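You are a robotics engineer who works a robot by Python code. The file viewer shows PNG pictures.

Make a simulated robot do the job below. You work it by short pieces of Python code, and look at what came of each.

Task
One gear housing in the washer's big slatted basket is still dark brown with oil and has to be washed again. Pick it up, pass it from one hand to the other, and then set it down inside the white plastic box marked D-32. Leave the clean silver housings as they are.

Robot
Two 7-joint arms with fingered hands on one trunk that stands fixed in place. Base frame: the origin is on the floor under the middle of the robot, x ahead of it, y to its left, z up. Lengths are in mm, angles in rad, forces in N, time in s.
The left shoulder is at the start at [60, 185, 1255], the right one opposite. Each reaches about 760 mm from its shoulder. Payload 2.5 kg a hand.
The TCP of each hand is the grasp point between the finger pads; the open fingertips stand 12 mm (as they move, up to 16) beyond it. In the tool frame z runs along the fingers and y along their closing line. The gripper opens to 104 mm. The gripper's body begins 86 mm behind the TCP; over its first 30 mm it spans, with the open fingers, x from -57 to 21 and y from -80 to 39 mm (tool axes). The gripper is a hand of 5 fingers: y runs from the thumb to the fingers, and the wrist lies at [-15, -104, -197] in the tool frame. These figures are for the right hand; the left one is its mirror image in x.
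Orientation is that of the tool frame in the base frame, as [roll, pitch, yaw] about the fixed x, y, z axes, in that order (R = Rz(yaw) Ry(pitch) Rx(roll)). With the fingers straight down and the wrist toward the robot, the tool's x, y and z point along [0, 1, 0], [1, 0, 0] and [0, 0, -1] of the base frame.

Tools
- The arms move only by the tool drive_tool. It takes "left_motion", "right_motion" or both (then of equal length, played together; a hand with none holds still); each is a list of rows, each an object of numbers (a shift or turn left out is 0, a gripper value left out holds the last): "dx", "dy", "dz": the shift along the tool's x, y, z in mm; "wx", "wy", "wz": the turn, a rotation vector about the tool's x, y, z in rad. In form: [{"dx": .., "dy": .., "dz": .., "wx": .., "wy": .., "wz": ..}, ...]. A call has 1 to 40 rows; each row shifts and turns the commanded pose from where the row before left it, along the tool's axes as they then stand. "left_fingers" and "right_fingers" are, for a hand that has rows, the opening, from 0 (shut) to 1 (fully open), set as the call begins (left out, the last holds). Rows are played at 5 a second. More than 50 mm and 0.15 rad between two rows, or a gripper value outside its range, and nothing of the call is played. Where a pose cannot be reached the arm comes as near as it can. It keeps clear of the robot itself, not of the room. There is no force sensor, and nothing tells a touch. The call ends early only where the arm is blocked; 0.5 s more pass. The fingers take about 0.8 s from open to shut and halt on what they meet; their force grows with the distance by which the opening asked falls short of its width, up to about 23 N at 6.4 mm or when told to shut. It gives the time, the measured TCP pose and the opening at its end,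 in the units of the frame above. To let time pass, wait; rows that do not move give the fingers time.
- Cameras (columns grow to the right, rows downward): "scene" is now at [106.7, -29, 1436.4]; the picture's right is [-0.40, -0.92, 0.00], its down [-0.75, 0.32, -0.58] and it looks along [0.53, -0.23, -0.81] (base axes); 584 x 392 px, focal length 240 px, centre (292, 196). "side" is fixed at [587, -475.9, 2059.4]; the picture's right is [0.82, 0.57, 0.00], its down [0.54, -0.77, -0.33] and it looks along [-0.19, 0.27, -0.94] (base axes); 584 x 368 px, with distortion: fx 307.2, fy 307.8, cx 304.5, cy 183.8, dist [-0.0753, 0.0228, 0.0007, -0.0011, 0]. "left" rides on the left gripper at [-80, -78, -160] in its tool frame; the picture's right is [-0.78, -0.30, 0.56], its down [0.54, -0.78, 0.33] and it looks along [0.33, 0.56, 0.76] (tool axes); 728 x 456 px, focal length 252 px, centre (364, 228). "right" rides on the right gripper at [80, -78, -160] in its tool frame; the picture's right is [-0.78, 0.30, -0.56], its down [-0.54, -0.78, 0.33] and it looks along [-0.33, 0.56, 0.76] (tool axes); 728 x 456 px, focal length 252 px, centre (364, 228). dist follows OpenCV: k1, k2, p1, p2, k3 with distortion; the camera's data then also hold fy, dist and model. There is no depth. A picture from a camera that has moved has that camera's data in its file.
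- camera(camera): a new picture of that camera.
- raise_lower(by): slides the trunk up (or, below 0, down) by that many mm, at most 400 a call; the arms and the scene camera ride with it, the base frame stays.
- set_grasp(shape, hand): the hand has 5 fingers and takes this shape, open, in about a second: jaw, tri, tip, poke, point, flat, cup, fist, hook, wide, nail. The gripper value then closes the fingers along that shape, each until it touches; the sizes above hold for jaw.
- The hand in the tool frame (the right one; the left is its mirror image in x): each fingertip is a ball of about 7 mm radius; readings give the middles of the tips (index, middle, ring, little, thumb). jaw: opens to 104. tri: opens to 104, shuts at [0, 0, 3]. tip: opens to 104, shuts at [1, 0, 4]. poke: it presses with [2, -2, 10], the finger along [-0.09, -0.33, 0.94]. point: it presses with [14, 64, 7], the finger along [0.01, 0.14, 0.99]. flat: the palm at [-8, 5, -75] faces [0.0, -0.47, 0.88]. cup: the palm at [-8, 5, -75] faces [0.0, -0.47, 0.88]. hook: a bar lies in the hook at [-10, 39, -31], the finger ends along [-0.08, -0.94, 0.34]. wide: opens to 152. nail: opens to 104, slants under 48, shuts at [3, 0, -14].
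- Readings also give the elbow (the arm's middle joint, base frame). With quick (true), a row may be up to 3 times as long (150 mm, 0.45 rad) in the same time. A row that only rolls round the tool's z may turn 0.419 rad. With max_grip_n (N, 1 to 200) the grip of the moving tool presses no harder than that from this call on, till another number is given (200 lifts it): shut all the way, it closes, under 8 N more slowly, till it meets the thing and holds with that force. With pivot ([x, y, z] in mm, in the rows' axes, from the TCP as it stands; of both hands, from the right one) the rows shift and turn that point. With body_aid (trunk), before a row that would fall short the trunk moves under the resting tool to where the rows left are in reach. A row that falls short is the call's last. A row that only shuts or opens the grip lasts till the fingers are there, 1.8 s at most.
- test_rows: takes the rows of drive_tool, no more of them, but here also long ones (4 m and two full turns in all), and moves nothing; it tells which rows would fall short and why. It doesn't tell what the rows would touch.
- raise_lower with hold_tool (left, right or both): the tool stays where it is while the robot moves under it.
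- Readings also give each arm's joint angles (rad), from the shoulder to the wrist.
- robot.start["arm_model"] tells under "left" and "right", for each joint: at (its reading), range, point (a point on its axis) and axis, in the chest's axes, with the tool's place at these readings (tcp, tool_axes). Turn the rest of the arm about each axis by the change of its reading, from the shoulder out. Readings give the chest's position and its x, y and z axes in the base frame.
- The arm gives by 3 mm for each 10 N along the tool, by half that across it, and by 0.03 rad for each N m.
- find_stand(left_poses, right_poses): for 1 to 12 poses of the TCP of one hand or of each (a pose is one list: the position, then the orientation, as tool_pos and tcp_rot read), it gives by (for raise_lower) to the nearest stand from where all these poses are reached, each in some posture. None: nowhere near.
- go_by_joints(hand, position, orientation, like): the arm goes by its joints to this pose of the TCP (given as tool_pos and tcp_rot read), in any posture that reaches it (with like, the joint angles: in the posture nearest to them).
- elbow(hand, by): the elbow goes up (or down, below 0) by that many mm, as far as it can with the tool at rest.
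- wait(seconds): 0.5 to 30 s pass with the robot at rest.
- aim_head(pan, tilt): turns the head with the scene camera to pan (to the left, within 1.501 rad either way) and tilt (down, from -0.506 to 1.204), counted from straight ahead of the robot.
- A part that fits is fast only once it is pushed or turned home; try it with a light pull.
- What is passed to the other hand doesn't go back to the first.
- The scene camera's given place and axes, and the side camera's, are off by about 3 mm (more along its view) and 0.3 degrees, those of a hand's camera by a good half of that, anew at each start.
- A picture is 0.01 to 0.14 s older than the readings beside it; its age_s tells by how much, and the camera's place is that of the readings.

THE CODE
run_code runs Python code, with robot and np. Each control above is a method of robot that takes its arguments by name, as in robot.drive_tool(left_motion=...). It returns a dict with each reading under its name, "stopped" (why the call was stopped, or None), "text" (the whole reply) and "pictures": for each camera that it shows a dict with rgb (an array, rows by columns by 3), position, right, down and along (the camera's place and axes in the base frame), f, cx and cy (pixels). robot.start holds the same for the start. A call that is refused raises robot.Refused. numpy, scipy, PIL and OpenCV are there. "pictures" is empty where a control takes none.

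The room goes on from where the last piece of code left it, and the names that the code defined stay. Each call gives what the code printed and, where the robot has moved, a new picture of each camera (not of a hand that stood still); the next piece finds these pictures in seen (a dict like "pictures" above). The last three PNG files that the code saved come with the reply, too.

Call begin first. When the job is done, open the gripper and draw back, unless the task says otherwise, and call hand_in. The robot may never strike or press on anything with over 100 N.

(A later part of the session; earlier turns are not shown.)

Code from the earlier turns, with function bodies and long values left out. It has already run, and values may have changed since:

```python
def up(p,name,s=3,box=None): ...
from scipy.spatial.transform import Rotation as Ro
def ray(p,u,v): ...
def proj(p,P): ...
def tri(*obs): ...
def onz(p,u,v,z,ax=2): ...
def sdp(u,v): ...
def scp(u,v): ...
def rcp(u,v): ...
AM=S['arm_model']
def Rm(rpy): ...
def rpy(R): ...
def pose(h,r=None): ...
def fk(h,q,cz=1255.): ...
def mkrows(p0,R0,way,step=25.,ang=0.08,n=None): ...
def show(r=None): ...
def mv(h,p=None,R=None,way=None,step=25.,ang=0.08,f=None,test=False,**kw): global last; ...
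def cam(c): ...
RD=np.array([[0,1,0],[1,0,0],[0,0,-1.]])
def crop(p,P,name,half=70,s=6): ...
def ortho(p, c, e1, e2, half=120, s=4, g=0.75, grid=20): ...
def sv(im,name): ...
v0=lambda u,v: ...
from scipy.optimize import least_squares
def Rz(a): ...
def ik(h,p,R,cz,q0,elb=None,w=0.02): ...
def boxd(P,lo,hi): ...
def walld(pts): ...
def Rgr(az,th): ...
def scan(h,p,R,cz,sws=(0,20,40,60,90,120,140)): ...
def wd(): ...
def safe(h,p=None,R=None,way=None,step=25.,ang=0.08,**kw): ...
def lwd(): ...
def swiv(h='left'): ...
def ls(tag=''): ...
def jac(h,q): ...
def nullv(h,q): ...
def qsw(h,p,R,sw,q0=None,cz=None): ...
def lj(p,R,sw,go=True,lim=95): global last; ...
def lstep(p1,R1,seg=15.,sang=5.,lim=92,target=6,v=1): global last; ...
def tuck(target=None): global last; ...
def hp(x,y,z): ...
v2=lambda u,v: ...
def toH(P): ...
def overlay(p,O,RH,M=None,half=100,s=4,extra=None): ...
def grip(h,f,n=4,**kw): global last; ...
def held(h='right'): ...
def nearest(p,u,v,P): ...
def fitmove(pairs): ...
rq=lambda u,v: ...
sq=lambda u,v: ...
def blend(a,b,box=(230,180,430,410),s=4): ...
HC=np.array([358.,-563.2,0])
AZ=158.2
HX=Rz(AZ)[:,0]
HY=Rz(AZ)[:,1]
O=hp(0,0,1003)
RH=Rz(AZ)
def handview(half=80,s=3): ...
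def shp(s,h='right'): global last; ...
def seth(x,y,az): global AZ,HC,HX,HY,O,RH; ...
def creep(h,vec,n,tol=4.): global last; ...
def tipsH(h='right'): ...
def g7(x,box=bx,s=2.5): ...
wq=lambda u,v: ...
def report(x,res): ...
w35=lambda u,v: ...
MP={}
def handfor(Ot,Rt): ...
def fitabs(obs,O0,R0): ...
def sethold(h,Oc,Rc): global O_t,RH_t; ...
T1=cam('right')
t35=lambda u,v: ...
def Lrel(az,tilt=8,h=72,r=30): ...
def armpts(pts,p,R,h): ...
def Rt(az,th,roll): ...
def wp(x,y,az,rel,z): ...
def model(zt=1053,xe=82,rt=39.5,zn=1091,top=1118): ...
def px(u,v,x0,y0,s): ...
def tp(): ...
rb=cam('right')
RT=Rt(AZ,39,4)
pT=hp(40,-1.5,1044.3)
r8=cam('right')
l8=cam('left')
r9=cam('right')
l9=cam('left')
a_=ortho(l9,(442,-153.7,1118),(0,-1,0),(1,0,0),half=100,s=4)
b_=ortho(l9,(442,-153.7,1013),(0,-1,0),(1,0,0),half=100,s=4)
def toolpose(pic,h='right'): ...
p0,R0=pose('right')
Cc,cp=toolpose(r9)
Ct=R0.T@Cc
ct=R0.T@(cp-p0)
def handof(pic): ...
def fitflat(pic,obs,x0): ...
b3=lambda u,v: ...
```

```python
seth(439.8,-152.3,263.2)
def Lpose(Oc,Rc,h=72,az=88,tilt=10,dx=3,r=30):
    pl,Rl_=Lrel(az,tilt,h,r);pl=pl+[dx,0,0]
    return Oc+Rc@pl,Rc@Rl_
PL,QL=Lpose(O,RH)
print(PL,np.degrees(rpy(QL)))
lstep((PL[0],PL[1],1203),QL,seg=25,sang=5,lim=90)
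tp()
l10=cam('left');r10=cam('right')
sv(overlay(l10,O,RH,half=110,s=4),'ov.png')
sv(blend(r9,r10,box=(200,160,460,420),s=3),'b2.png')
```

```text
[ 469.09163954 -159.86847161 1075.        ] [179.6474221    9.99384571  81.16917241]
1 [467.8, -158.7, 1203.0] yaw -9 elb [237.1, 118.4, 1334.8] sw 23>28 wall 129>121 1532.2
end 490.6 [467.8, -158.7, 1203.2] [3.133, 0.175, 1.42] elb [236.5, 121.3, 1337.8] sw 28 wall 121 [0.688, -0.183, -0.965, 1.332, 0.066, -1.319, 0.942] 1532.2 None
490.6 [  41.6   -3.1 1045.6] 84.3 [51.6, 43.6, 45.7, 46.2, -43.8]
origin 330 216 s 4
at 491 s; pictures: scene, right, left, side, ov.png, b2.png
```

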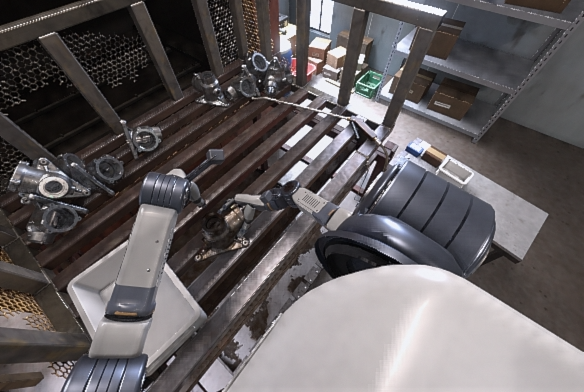

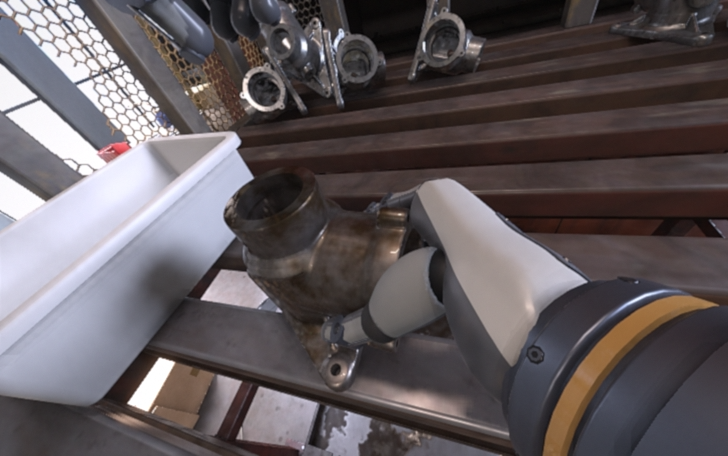

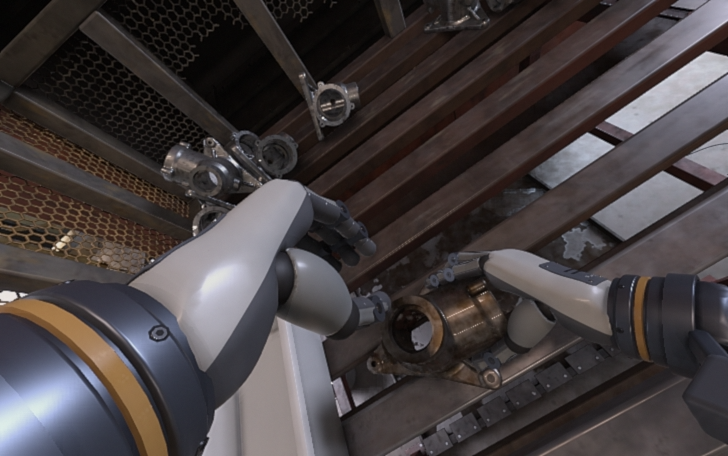

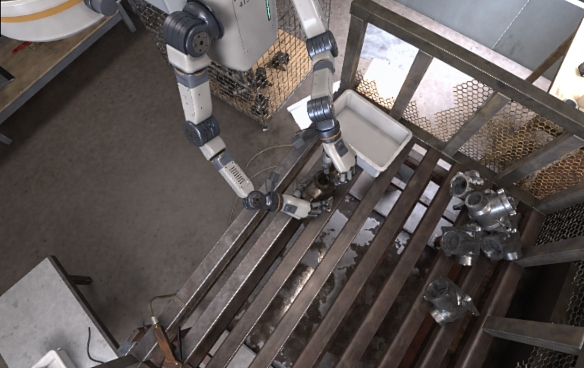

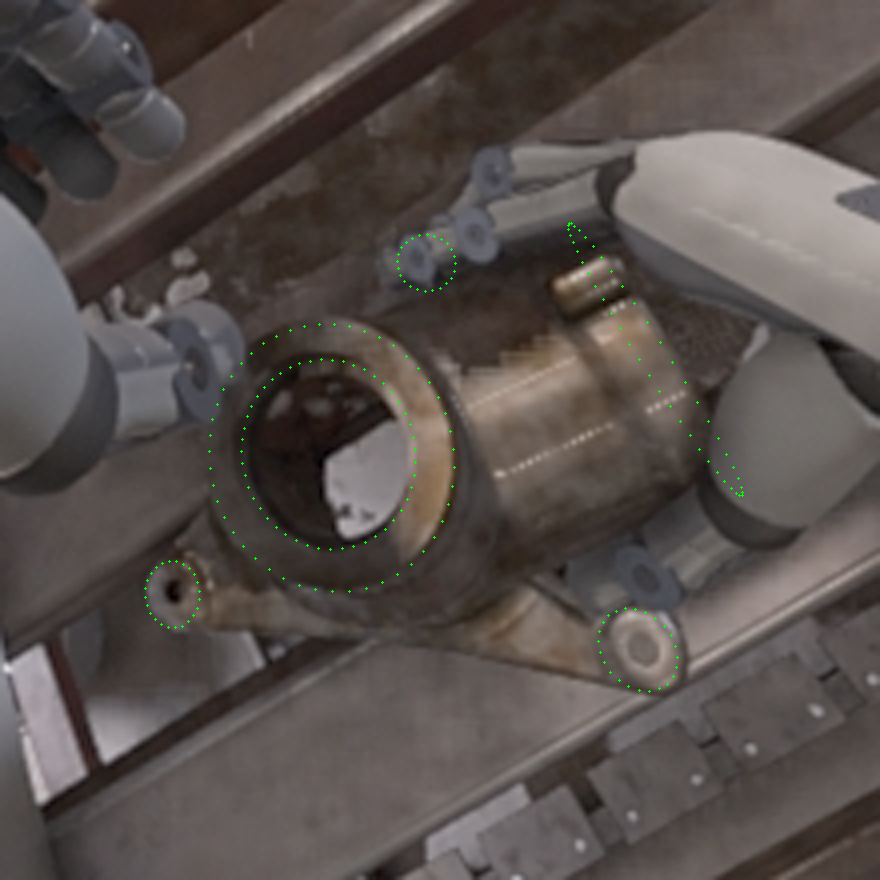

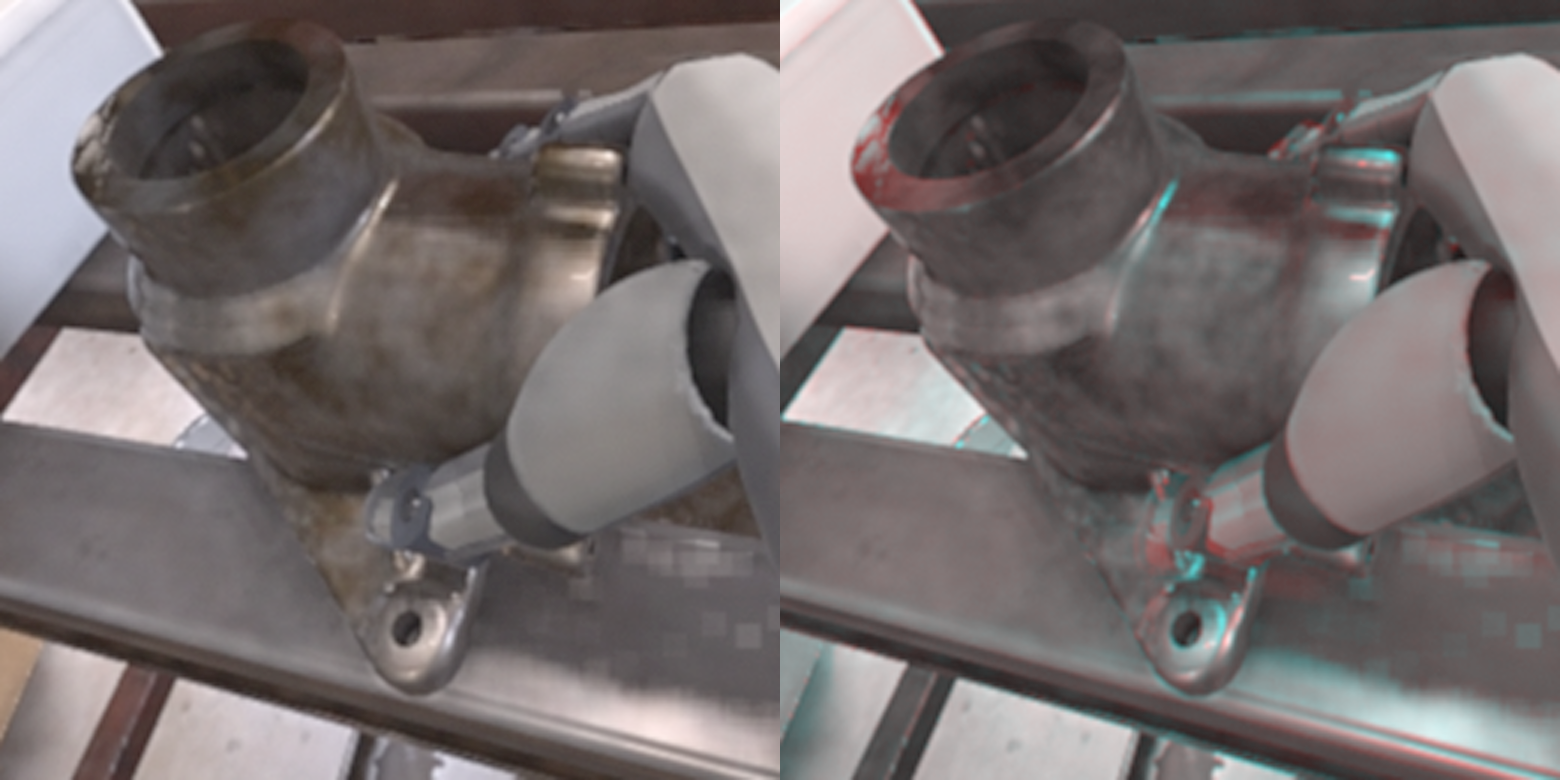

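```python
for i in range(3):
    last=robot.wait(seconds=1.5);tp()
tipsH()
r11=cam('right');l11=cam('left')
sv(blend(T1,r11,box=(200,160,460,420),s=3),'b2.png')
up(l11,'l.png',6,(410,230,570,400))
```

```text
492.1 [  41.4   -3.4 1045.5] 83.9 [50.8, 43.6, 45.7, 46.2, -43.4]
493.6 [  41.4   -3.4 1045.5] 83.9 [50.8, 43.6, 45.7, 46.2, -43.4]
495.1 [  41.5   -3.1 1045.6] 84.3 [51.5, 43.4, 45.7, 46.2, -43.4]
    [6.6, 51.5, 5.1] [  31.3   47.8 1050.6] r 57.1
    [-11.4, 43.4, 5.0] [  43.    41.  1036.3] r 59.4
    [-26.9, 45.7, -0.1] [  56.7   44.4 1027.6] r 72.0
    [-41.5, 46.2, -15.1] [  77.5   45.8 1025.8] r 90.0
    [0.4, -43.4, 4.2] [  39.7  -46.4 1040.6] r 61.1
at 495 s; pictures: scene, side, b2.png, l.png
```

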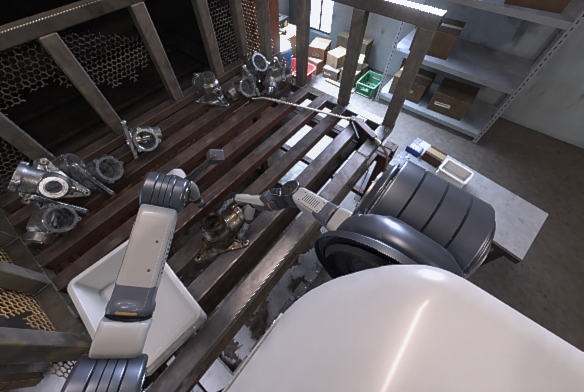

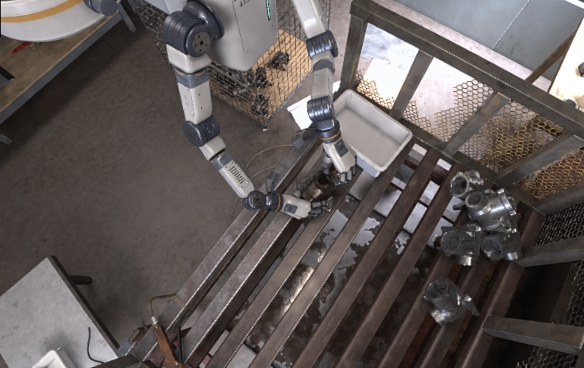

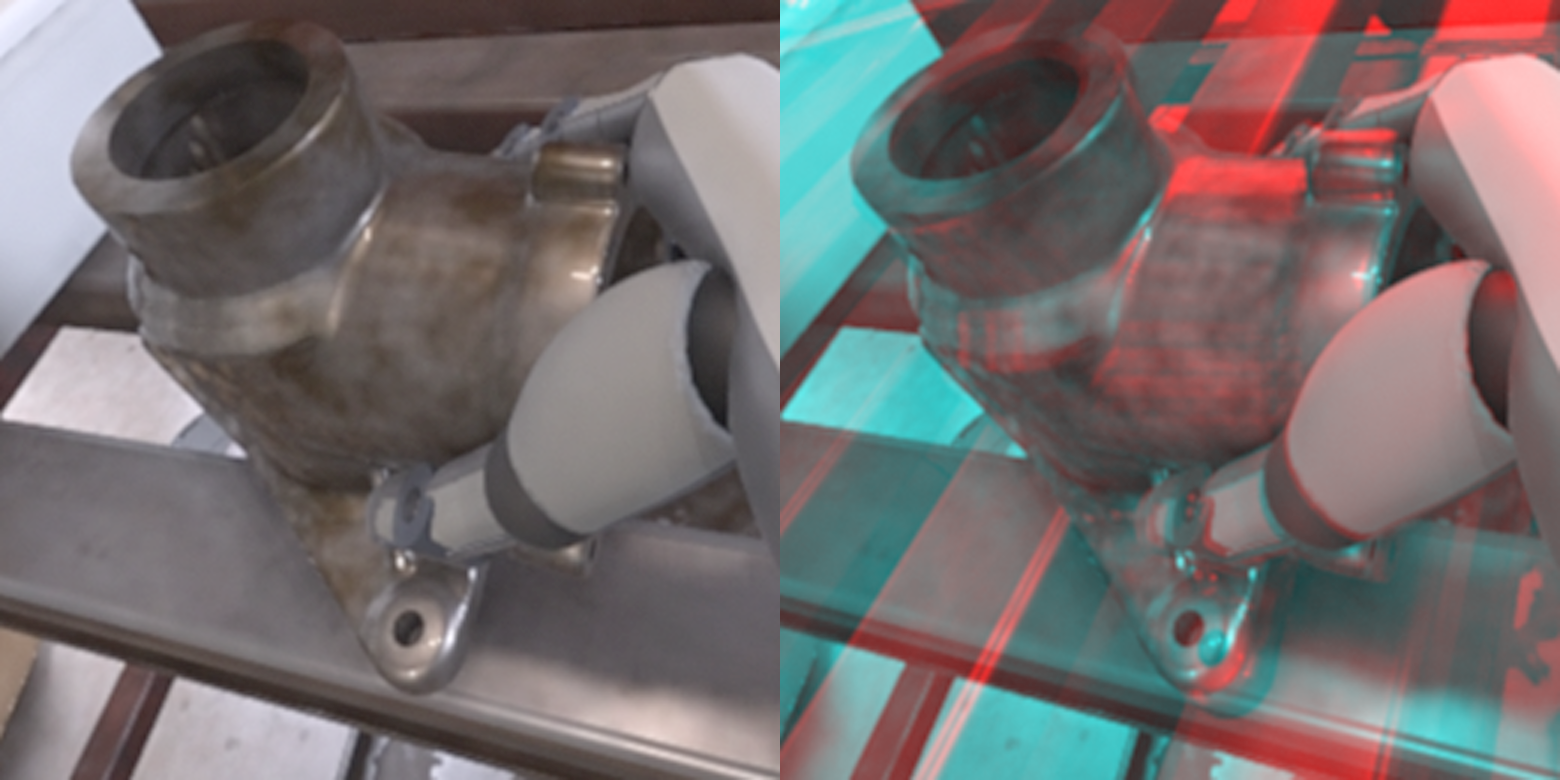

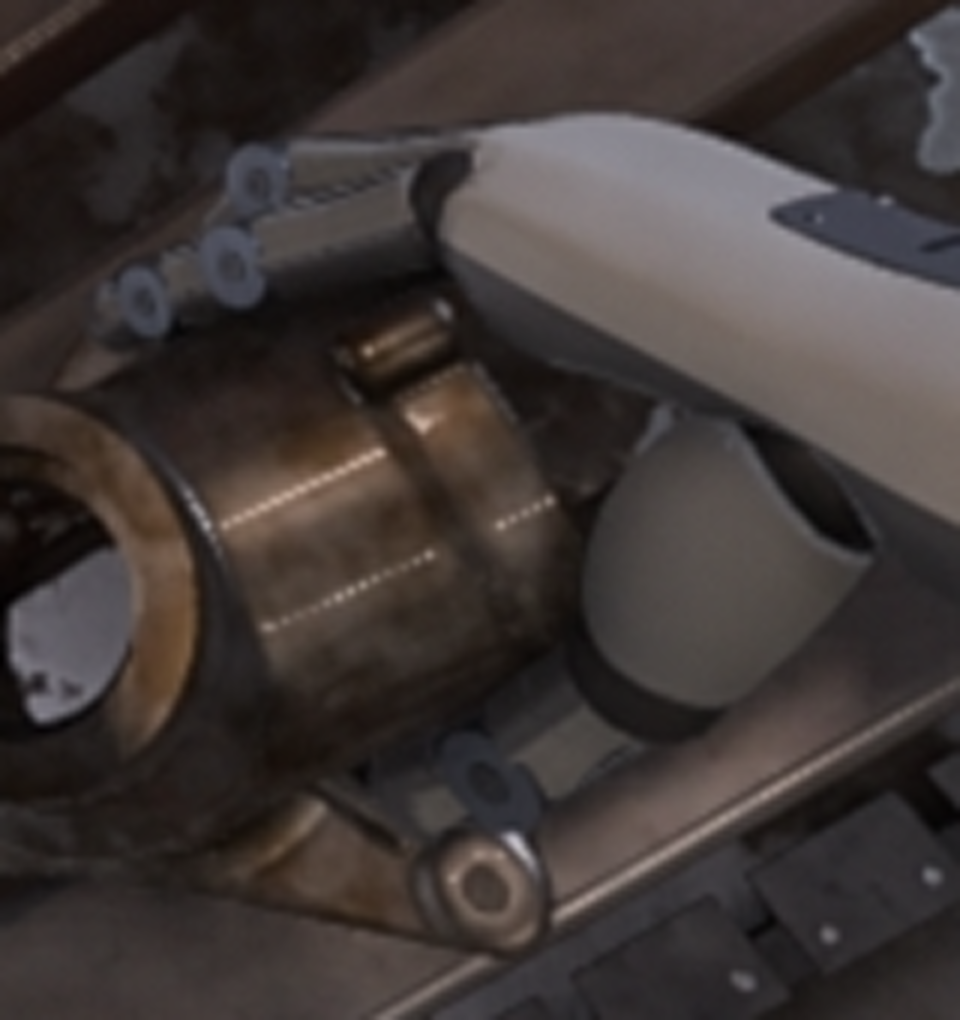

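```python
p0,R0=pose('right')
zs=np.cumsum([3,7,10,11,11,9,6]);ps=np.cumsum([3,3,2,2,2,1,1])
def pit(R,a): return Ro.from_rotvec(HY*np.radians(a)).as_matrix()@R
print(pit(R0,14)[:,2])
assert pit(R0,14)[2,2]>R0[2,2]
way=[(p0+[0,0,z],pit(R0,a)) for z,a in zip(zs,ps)]
last=robot.drive_tool(right_motion=mkrows(p0,R0,way,n=1));tp()
l12=cam('left');r12=cam('right');h12=cam('scene')
up(l12,'l.png',4,(320,220,560,440))
up(r12,'r.png',3,(200,160,460,420))
up(h12,'h.png',8,(176,180,276,280))
```

```text
[ 0.1144896   0.89802666 -0.42478259]
497.1 [ 4.2800e+01 -5.0000e-01  1.1046e+03] 35.2 [26.3, 23.5, 32.6, 42.4, -14.5]
at 497 s; pictures: scene, right, side, l.png, r.png, h.png
```

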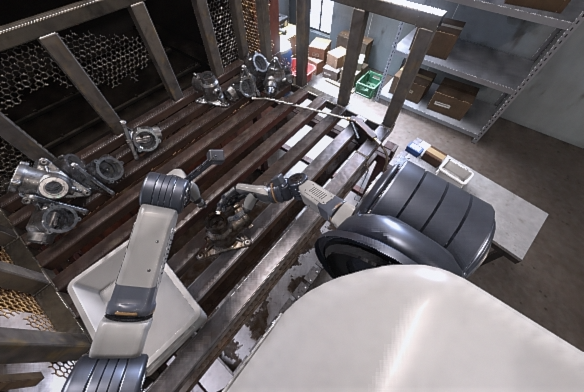

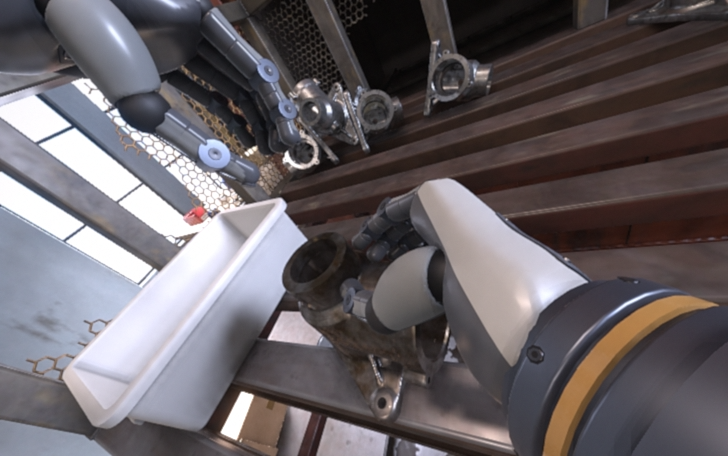

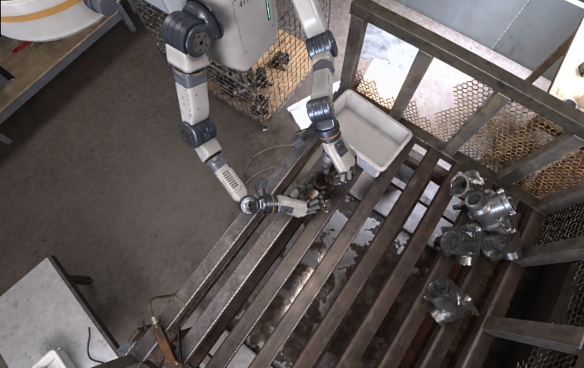

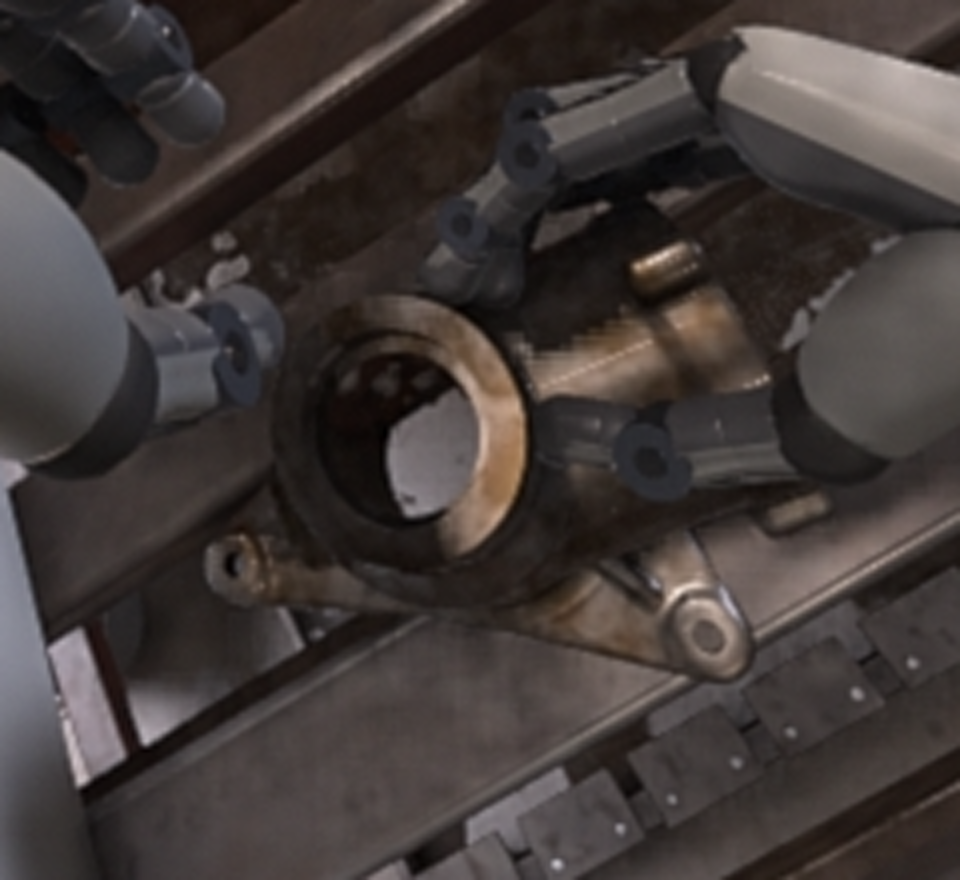

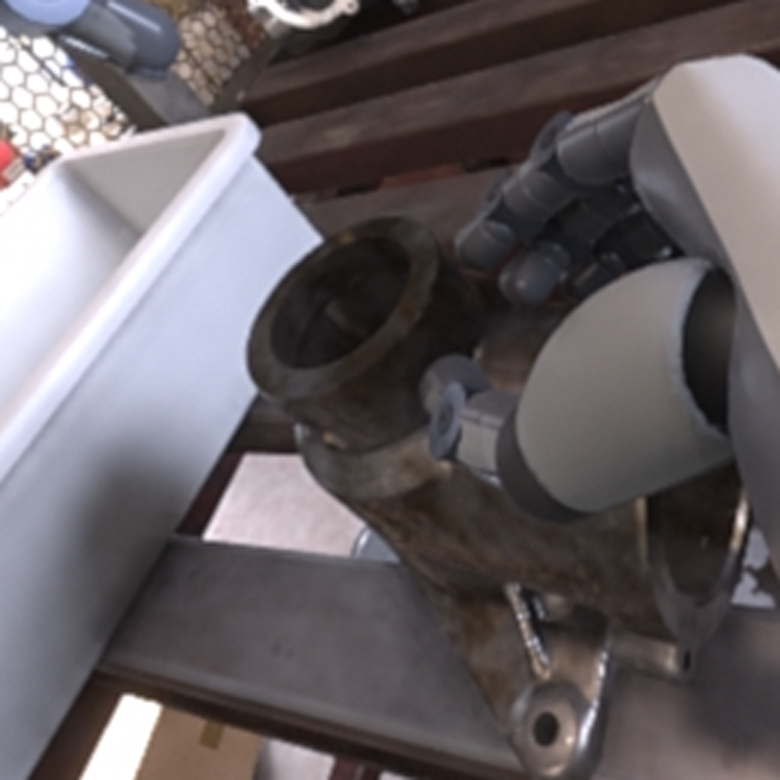

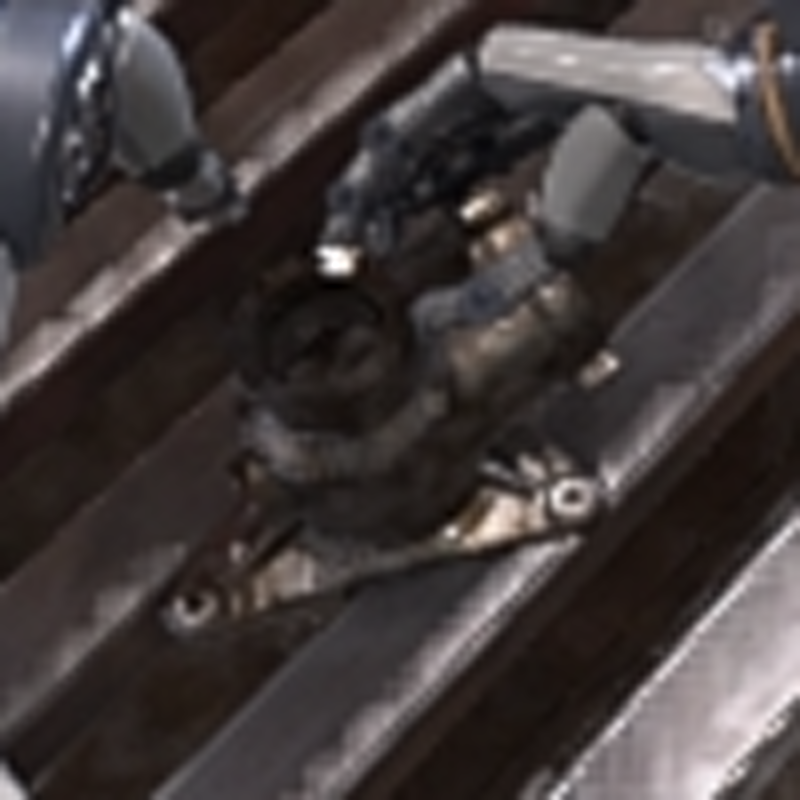

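```python
last=robot.drive_tool(right_motion=[dict(dx=0)]*3,right_fingers=1.0);tp()
p0,R0=pose('right')
mv('right',way=[(p0+HX*40+[0,0,20],R0),(p0+HX*75+[0,0,40],R0)],step=15)
ims=[]
for f in (0.35,0.07):
    last=robot.drive_tool(right_motion=[dict(dx=0)]*4,right_fingers=f);tp()
    p,R=pose('right');pic=cam('left')
    ims.append(ortho(pic,p-60*R[:,2]-20*R[:,1],-R[:,2],R[:,1],half=100,s=4))
sv(np.hstack(ims),'o.png')
```

```text
498.6 [  42.6   -2.5 1101.6] 100.8 [58.1, 58.9, 58.9, 55.6, -59.2]
t 500.2 stopped None chest [-0.9, -0.1, 1533.7]
  left [468.0, -159.1, 1203.3] [3.133, 0.175, 1.42] w 29.0 elb [234.3, 120.5, 1335.9] q [0.688, -0.183, -0.965, 1.33, 0.066, -1.319, 0.944]
  right [423.0, -269.5, 1142.9] [2.964, -1.134, 1.642] w 100.8 elb [86.8, -332.1, 1309.5] q [0.023, 0.572, 0.155, 1.031, 2.002, -1.129, -0.585]
502.2 [ 117.8   -2.7 1142.8] 36.4 [25.9, 24.9, 26.3, 27.9, -25.2]
503.8 [ 117.8   -2.7 1142.8] 5.4 [9.8, 10.0, 12.3, 12.7, -9.8]
at 504 s; pictures: scene, right, side, o.png
```

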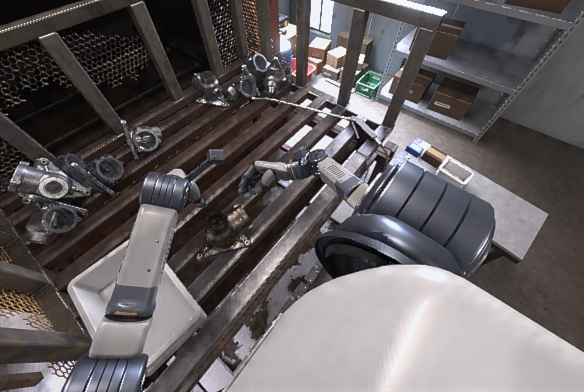

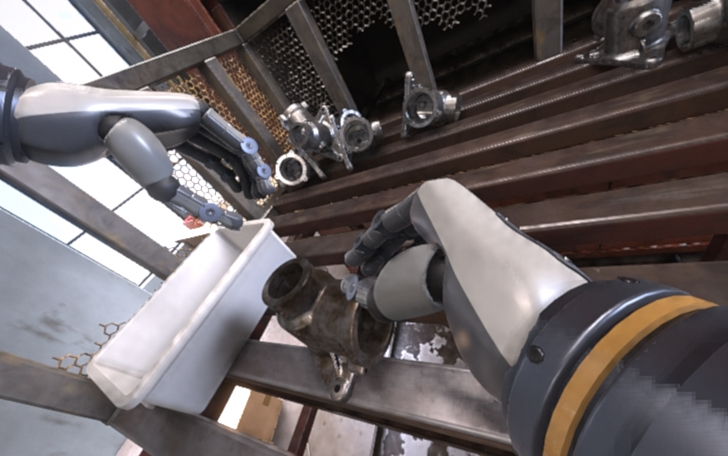

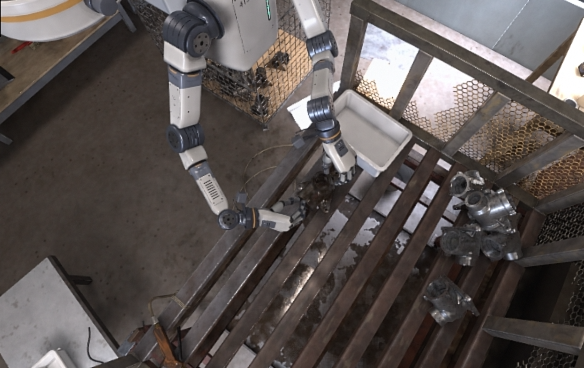

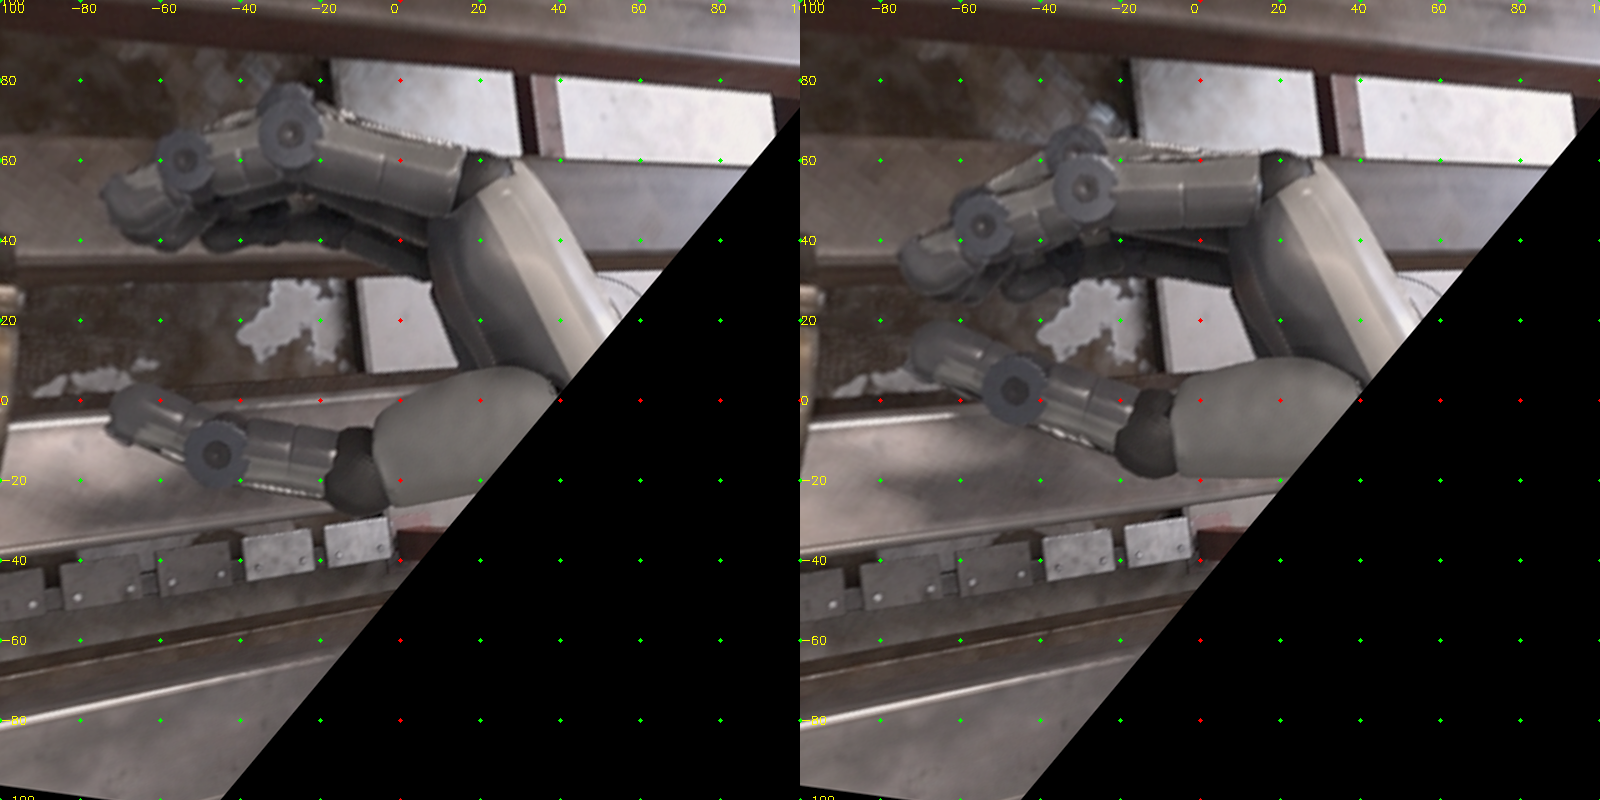

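```python
def RP(az,th):
    X=Rz(az)[:,0];Z=np.array([0,0,1.]);t=np.radians(th)
    z=-X*np.cos(t)-Z*np.sin(t);y=-X*np.sin(t)+Z*np.cos(t);return np.stack([np.cross(y,z),y,z],1)
Xo=Rz(265.8)[:,0];Yo=Rz(265.8)[:,1]
sv(ortho(rb,np.array([441.4,-153,1053])+84*Xo,Yo,(0,0,1),half=60,s=7,g=0.6,grid=10),'o.png')
lo,hi=np.array(AM['right']['range']).T
rng=np.random.default_rng(0)
def allik(h,p,R,cz,n=24):
    lo,hi=np.array(AM[h]['range']).T;out=[]
    for i in range(n):
        q0=lo+(hi-lo)*rng.random(7);q0[:4]=[0.2,0.4,0,1]+rng.normal(0,.3,4)
        q,e,pts,m=ik(h,np.array(p,float),R,cz,q0)
        if e<2: out.append((m,q,pts))
    out.sort(key=lambda t:-t[0]);return out
for (x,y,az) in [(440,-153,263),(440,-153,240),(440,-153,220),(330,-250,215),(330,-330,190)]:
    for cz in (1533,1430,1330):
        p=np.array([x,y,1089.5])+60*Rz(az)[:,0];o=allik('right',p,RP(az,25),cz,8)
        print(x,y,az,cz,[(round(m,2),q.round(2).tolist(),pts[3].round().tolist()) for m,q,pts in o[:1]])
```

```text
440 -153 263 1533 []
440 -153 263 1430 []
440 -153 263 1330 [(np.float64(0.24), [0.56, 0.71, -0.41, 0.77, -0.56, 1.77, 1.33], [187.0, -355.0, 1162.0])]
440 -153 240 1533 []
440 -153 240 1430 [(np.float64(0.65), [0.32, 0.9, -0.96, 0.99, 0.16, 1.36, 0.7], [127.0, -386.0, 1261.0])]
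440 -153 240 1330 [(np.float64(0.91), [-0.05, 1.0, -0.3, 1.48, -0.12, 1.1, 1.04], [71.0, -410.0, 1179.0])]
440 -153 220 1533 [(np.float64(0.62), [0.2, 0.62, -1.08, 0.68, 0.49, 1.39, 0.32], [115.0, -328.0, 1310.0])]
440 -153 220 1430 [(np.float64(0.9), [-0.25, 0.8, -0.38, 1.45, 0.13, 0.94, 0.5], [30.0, -374.0, 1239.0])]
440 -153 220 1330 [(np.float64(0.64), [-0.48, 0.63, 0.17, 1.88, -0.45, 0.73, 1.11], [-23.0, -347.0, 1129.0])]
330 -250 215 1533 [(np.float64(0.38), [-0.23, 0.61, -0.32, 0.63, 0.0, 1.63, 0.48], [27.0, -334.0, 1309.0])]
330 -250 215 1430 [(np.float64(0.57), [-0.48, 1.2, -0.73, 1.42, 0.71, 1.43, 0.12], [22.0, -431.0, 1325.0])]
330 -250 215 1330 [(np.float64(0.42), [-0.4, 0.02, 1.03, 1.85, 2.13, -1.56, -1.5], [-36.0, -207.0, 1078.0])]
330 -330 190 1533 [(np.float64(0.44), [-0.29, 0.12, 0.9, 0.84, 2.3, -1.57, -2.38], [-4.0, -232.0, 1274.0])]
330 -330 190 1430 [(np.float64(0.48), [-0.64, 1.19, -0.74, 1.54, 1.12, 1.53, -0.18], [4.0, -431.0, 1331.0])]
330 -330 190 1330 [(np.float64(0.2), [-0.75, 1.68, -0.89, 1.97, -1.77, -1.81, 2.81], [78.0, -455.0, 1331.0])]
at 504 s; pictures: o.png
```

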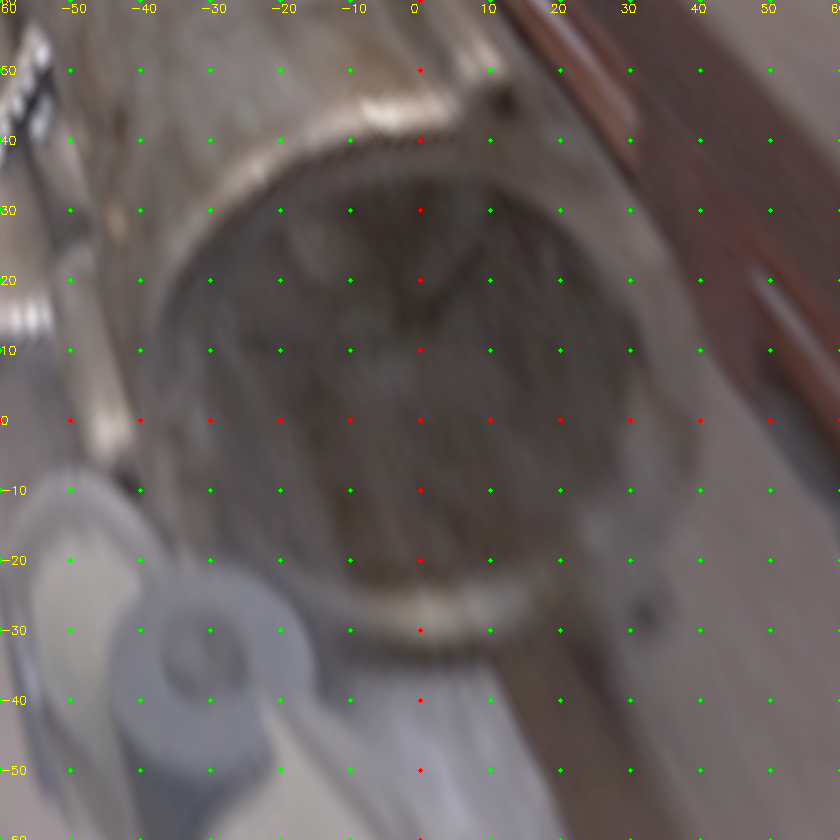

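```python
def hpose(x,y,az,phi,low=35):
    Rc=Rz(az)@Ro.from_euler('y',-phi,degrees=True).as_matrix()   # rear down
    pts=np.array([[-99,0,-5],[41,70,-5],[41,-70,-5],[84,0,10]])@Rc.T
    n=Rc@[12,0,48]
    return np.array([x-n[0],y-n[1],1000+low-pts[:,2].min()]),Rc
res=[]
for cz in (1533,1450):
 for (x,y) in [(440,-200),(380,-200),(380,-150),(330,-180)]:
  for az in (220,240):
   for phi in (15,35):
    Oc,Rc=hpose(x,y,az,phi)
    pR=Oc+Rc@[47,0,86];RR=RP(az,phi-15)
    o=allik('right',pR,RR,cz,5)
    PL,QL=Lpose(Oc,Rc,az=85)
    s=''
    for sw in (12,28):
        q,e,pts,m=qsw('left',PL,QL,sw,cz=cz);s+=' L e%.0f m%.2f w%.0f'%(e,m,walld(pts))
    print(cz,x,y,az,phi,'R',[(round(float(m),2),pts[5].round().tolist()) for m,q,pts in o[:1]],s,PL.round())
```

```text
1533 440 -200 220 15 R []  L e9 m0.00 w155 L e9 m0.00 w155 [ 469. -215. 1136.]
1533 440 -200 220 35 R [(0.92, [275.0, -358.0, 1163.0])]  L e30 m0.04 w142 L e30 m0.04 w142 [ 474. -211. 1158.]
1533 440 -200 240 15 R []  L e0 m0.10 w141 L e0 m0.18 w125 [ 472. -204. 1136.]
1533 440 -200 240 35 R [(0.47, [339.0, -405.0, 1163.0])]  L e0 m0.16 w126 L e0 m0.23 w113 [ 475. -198. 1158.]
1533 380 -200 220 15 R [(0.03, [220.0, -354.0, 1056.0])]  L e0 m0.11 w143 L e0 m0.19 w126 [ 409. -215. 1136.]
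1533 380 -200 220 35 R [(0.85, [215.0, -358.0, 1163.0])]  L e0 m0.08 w136 L e0 m0.13 w130 [ 414. -211. 1158.]
1533 380 -200 240 15 R []  L e0 m0.21 w138 L e0 m0.31 w107 [ 412. -204. 1136.]
1533 380 -200 240 35 R [(0.55, [279.0, -405.0, 1163.0])]  L e0 m0.27 w119 L e0 m0.38 w87 [ 415. -198. 1158.]
1533 380 -150 220 15 R [(0.22, [220.0, -304.0, 1056.0])]  L e0 m0.24 w121 L e0 m0.34 w93 [ 409. -165. 1136.]
1533 380 -150 220 35 R [(0.49, [215.0, -308.0, 1163.0])]  L e0 m0.23 w113 L e0 m0.31 w96 [ 414. -161. 1158.]
1533 380 -150 240 15 R []  L e0 m0.32 w118 L e0 m0.45 w78 [ 412. -154. 1136.]
1533 380 -150 240 35 R [(0.58, [279.0, -355.0, 1163.0])]  L e0 m0.37 w102 L e0 m0.50 w66 [ 415. -148. 1158.]
1533 330 -180 220 15 R [(0.18, [170.0, -334.0, 1056.0])]  L e0 m0.25 w132 L e0 m0.35 w97 [ 359. -195. 1136.]
1533 330 -180 220 35 R [(0.8, [165.0, -338.0, 1163.0])]  L e0 m0.25 w120 L e0 m0.35 w92 [ 364. -191. 1158.]
1533 330 -180 240 15 R []  L e0 m0.33 w132 L e0 m0.44 w89 [ 362. -184. 1136.]
1533 330 -180 240 35 R [(0.63, [229.0, -385.0, 1163.0])]  L e0 m0.39 w119 L e0 m0.52 w79 [ 365. -178. 1158.]
1450 440 -200 220 15 R [(0.55, [280.0, -354.0, 1056.0])]  L e0 m0.03 w139 L e0 m0.10 w129 [ 469. -215. 1136.]
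1450 440 -200 220 35 R [(0.9, [275.0, -358.0, 1163.0])]  L e7 m0.04 w133 L e7 m0.05 w133 [ 474. -211. 1158.]
1450 440 -200 240 15 R [(0.04, [342.0, -399.0, 1056.0])]  L e0 m0.12 w135 L e0 m0.23 w112 [ 472. -204. 1136.]
1450 440 -200 240 35 R [(0.74, [339.0, -405.0, 1163.0])]  L e0 m0.21 w117 L e0 m0.31 w94 [ 475. -198. 1158.]
1450 380 -200 220 15 R [(0.5, [220.0, -354.0, 1056.0])]  L e0 m0.12 w138 L e0 m0.23 w114 [ 409. -215. 1136.]
1450 380 -200 220 35 R [(0.76, [215.0, -358.0, 1163.0])]  L e0 m0.15 w126 L e0 m0.25 w107 [ 414. -211. 1158.]
1450 380 -200 240 15 R [(0.21, [282.0, -399.0, 1056.0])]  L e0 m0.20 w135 L e0 m0.32 w100 [ 412. -204. 1136.]
1450 380 -200 240 35 R [(0.74, [279.0, -405.0, 1163.0])]  L e0 m0.28 w113 L e0 m0.41 w74 [ 415. -198. 1158.]
1450 380 -150 220 15 R [(0.61, [220.0, -304.0, 1056.0])]  L e0 m0.24 w117 L e0 m0.37 w83 [ 409. -165. 1136.]
1450 380 -150 220 35 R [(0.65, [215.0, -308.0, 1163.0])]  L e0 m0.27 w105 L e0 m0.39 w77 [ 414. -161. 1158.]
1450 380 -150 240 15 R [(0.38, [282.0, -349.0, 1056.0])]  L e0 m0.31 w113 L e0 m0.45 w68 [ 412. -154. 1136.]
1450 380 -150 240 35 R [(0.92, [279.0, -355.0, 1163.0])]  L e0 m0.38 w95 L e0 m0.53 w51 [ 415. -148. 1158.]
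1450 330 -180 220 15 R [(0.47, [170.0, -334.0, 1056.0])]  L e0 m0.23 w129 L e0 m0.36 w91 [ 359. -195. 1136.]
1450 330 -180 220 35 R [(0.5, [165.0, -338.0, 1163.0])]  L e0 m0.27 w114 L e0 m0.40 w78 [ 364. -191. 1158.]
1450 330 -180 240 15 R [(0.24, [232.0, -379.0, 1056.0])]  L e0 m0.30 w128 L e0 m0.43 w80 [ 362. -184. 1136.]
1450 330 -180 240 35 R [(0.72, [229.0, -385.0, 1163.0])]  L e0 m0.38 w112 L e0 m0.53 w64 [ 365. -178. 1158.]
at 504 s; pictures: none, as the robot has not moved
```

```python
l13=cam('left')
a_=ortho(l13,(442,-153.7,1118),(0,-1,0),(1,0,0),half=100,s=4)
b_=ortho(l13,(442,-153.7,1013),(0,-1,0),(1,0,0),half=100,s=4)
sv(np.hstack([a_,b_]),'o.png')
ok=lstep((462,-40,1235),Rz(8)@RD,seg=18,sang=5,lim=82,v=0)
if ok: ok=lstep((455,60,1245),Rz(22)@RD,seg=13,sang=5,lim=80)
```

```text
end 514.4 [462.3, -40.6, 1232.8] [3.141, 0.001, 1.711] elb [206.9, 136.9, 1310.8] sw 16 wall 116 [0.529, -0.131, -0.752, 1.669, -0.236, -1.728, 0.834] 1534.2 None
1 [461.2, -27.8, 1234.1] yaw 10 elb [210.9, 148.8, 1312.4] sw 16>19 wall 116>102 1534.3
2 [462.2, -14.1, 1236.5] yaw 11 elb [203.5, 150.5, 1308.8] sw 12>16 wall 122>106 1534.8
3 [458.9, -3.7, 1237.5] yaw 13 elb [207.7, 162.1, 1308.4] sw 16>20 wall 106>90 1534.4
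4 [460.0, 11.2, 1239.6] yaw 15 elb [198.7, 163.6, 1301.7] sw 13>17 wall 110>94 1534.8
5 [457.5, 22.8, 1240.8] yaw 16 elb [195.7, 158.6, 1301.0] sw 10>14 wall 116>100 1534.5
6 [457.7, 35.1, 1242.4] yaw 19 elb [198.3, 167.8, 1299.8] sw 14>17 wall 100>87 1534.5
7 [455.8, 49.4, 1243.2] yaw 20 elb [189.8, 171.4, 1296.9] sw 12>14 wall 104>92 1532.7
8 [454.4, 58.5, 1244.3] yaw 22 elb [177.7, 154.0, 1291.1] sw 5>8 wall 123>113 1532.0
end 525.9 [454.2, 58.6, 1243.9] [3.14, 0.004, 1.955] elb [177.7, 156.2, 1292.1] sw 8 wall 113 [0.382, -0.073, -0.522, 1.901, -0.386, -1.831, 0.74] 1532.0 None
at 526 s; pictures: scene, left, side, o.png
```

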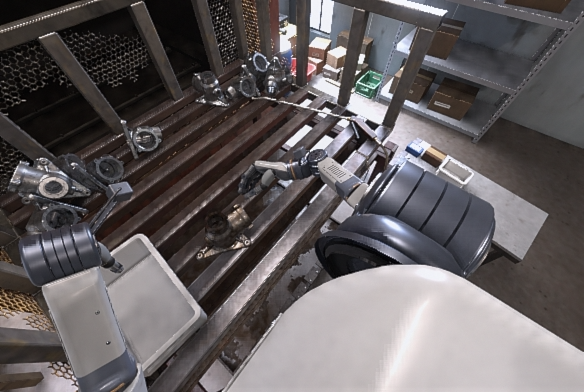

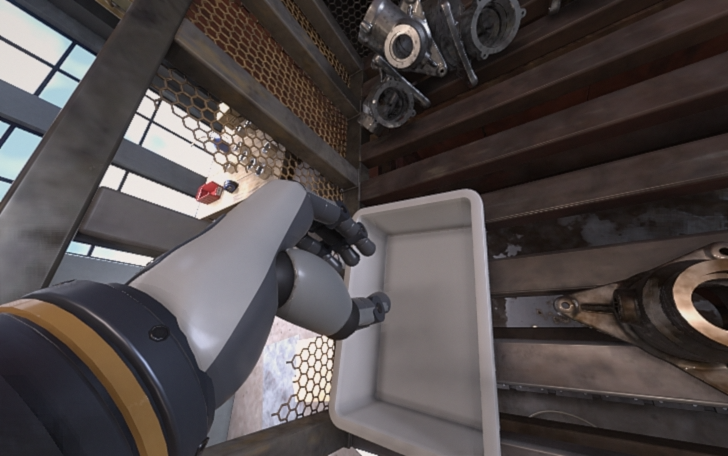

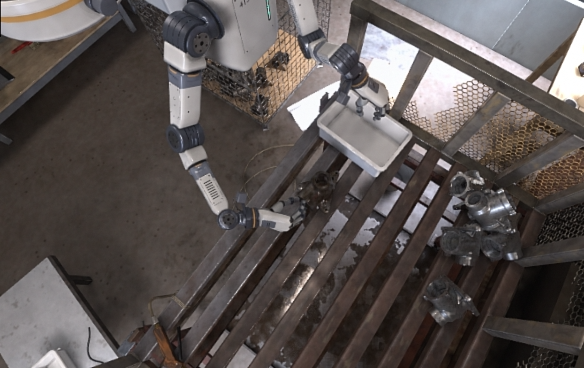

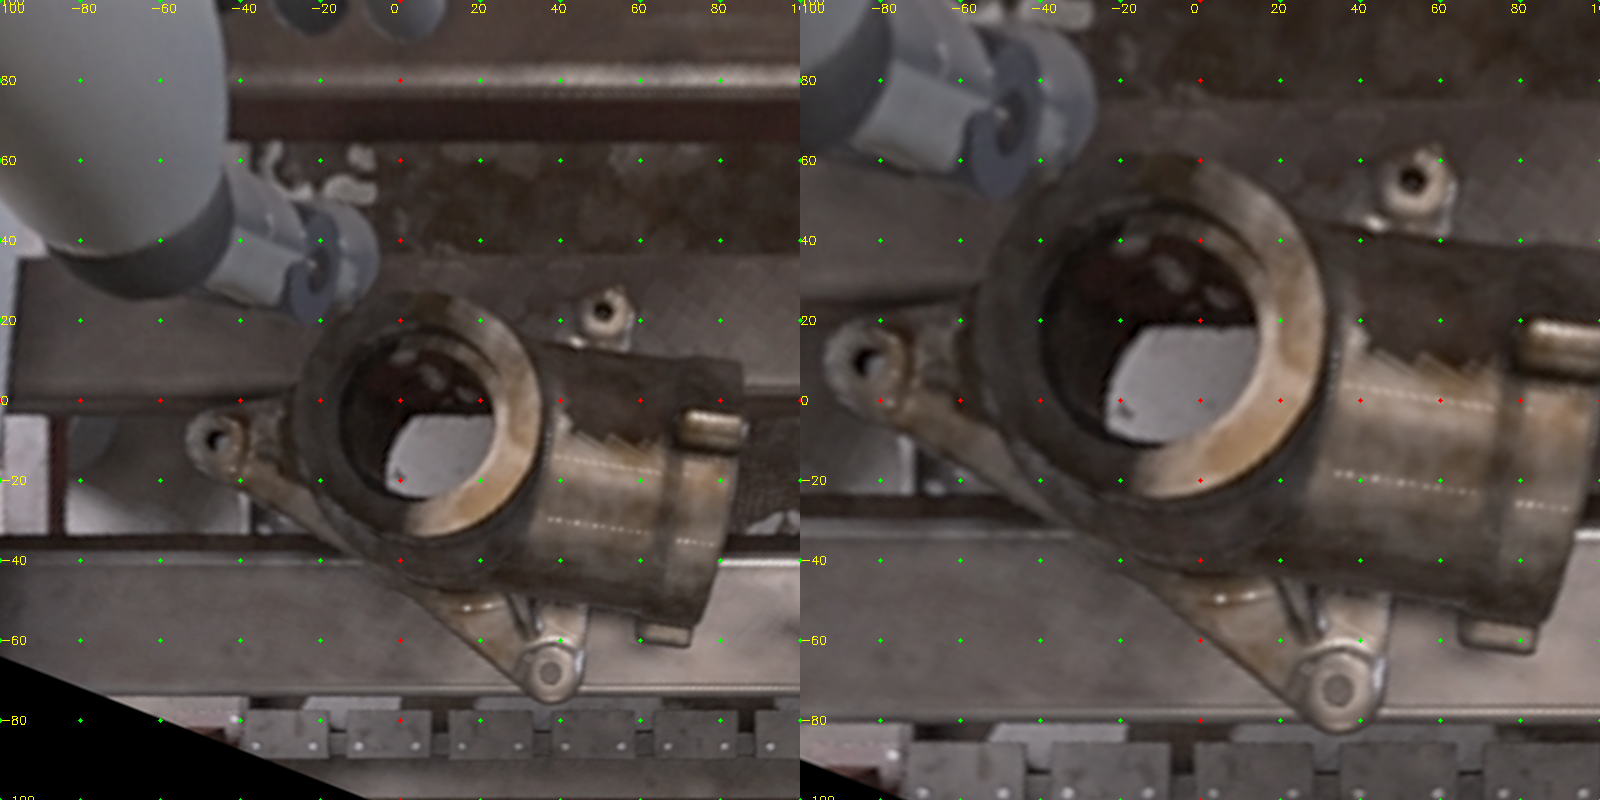

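```python
seth(437.5,-158.7,261.7)
pw,Rw=wp(437.5,-158.7,261.7,127,1142)
p0,R0=pose('right')
Rmid=Ro.from_rotvec(Ro.from_matrix(Rw@R0.T).as_rotvec()*0.6).as_matrix()@R0
way=[(np.array([450,-230,1175.]),Rmid),(pw+[0,0,25],Rw),(pw,Rw)]
safe('right',way=way,step=18,ang=0.07,f=0.28)
tipsH()
pr=cam('right')
sv(ortho(pr,(HC[0],HC[1],1118),(0,-1,0),(1,0,0),half=80,s=5),'o.png')
```

```text
every row is in reach
right fingertips at the last pose, as now bent (base frame): [[471.0, -134.0, 1137.0], [479.0, -149.0, 1137.0], [488.0, -163.0, 1141.0], [496.0, -176.0, 1153.0], [455.0, -150.0, 1138.0]]
t 530.5 stopped None chest [-0.7, -0.2, 1532.2]
  left [454.2, 58.6, 1244.0] [3.14, 0.004, 1.955] w 29.0 elb [174.7, 156.0, 1288.7] q [0.384, -0.075, -0.522, 1.901, -0.386, -1.831, 0.74]
  right [463.9, -144.7, 1140.4] [3.14, 0.004, 2.07] w 28.0 elb [149.2, -332.1, 1326.8] q [0.333, 0.613, -0.555, 1.73, 0.656, -1.04, 0.054]
    [5.2, 21.6, 3.7] [ -34.8   38.3 1136.7] r 51.7
    [-10.7, 22.0, 4.5] [ -22.3   48.1 1136. ] r 53.0
    [-27.0, 22.2, 0.8] [  -9.4   58.1 1139.7] r 58.9
    [-41.2, 24.6, -11.6] [5.0000e-01 6.8500e+01 1.1522e+03] r 68.5
    [0.7, -23.3, 2.7] [  -4.2    5.1 1137.7] r 6.6
at 530 s; pictures: scene, right, side, o.png
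```

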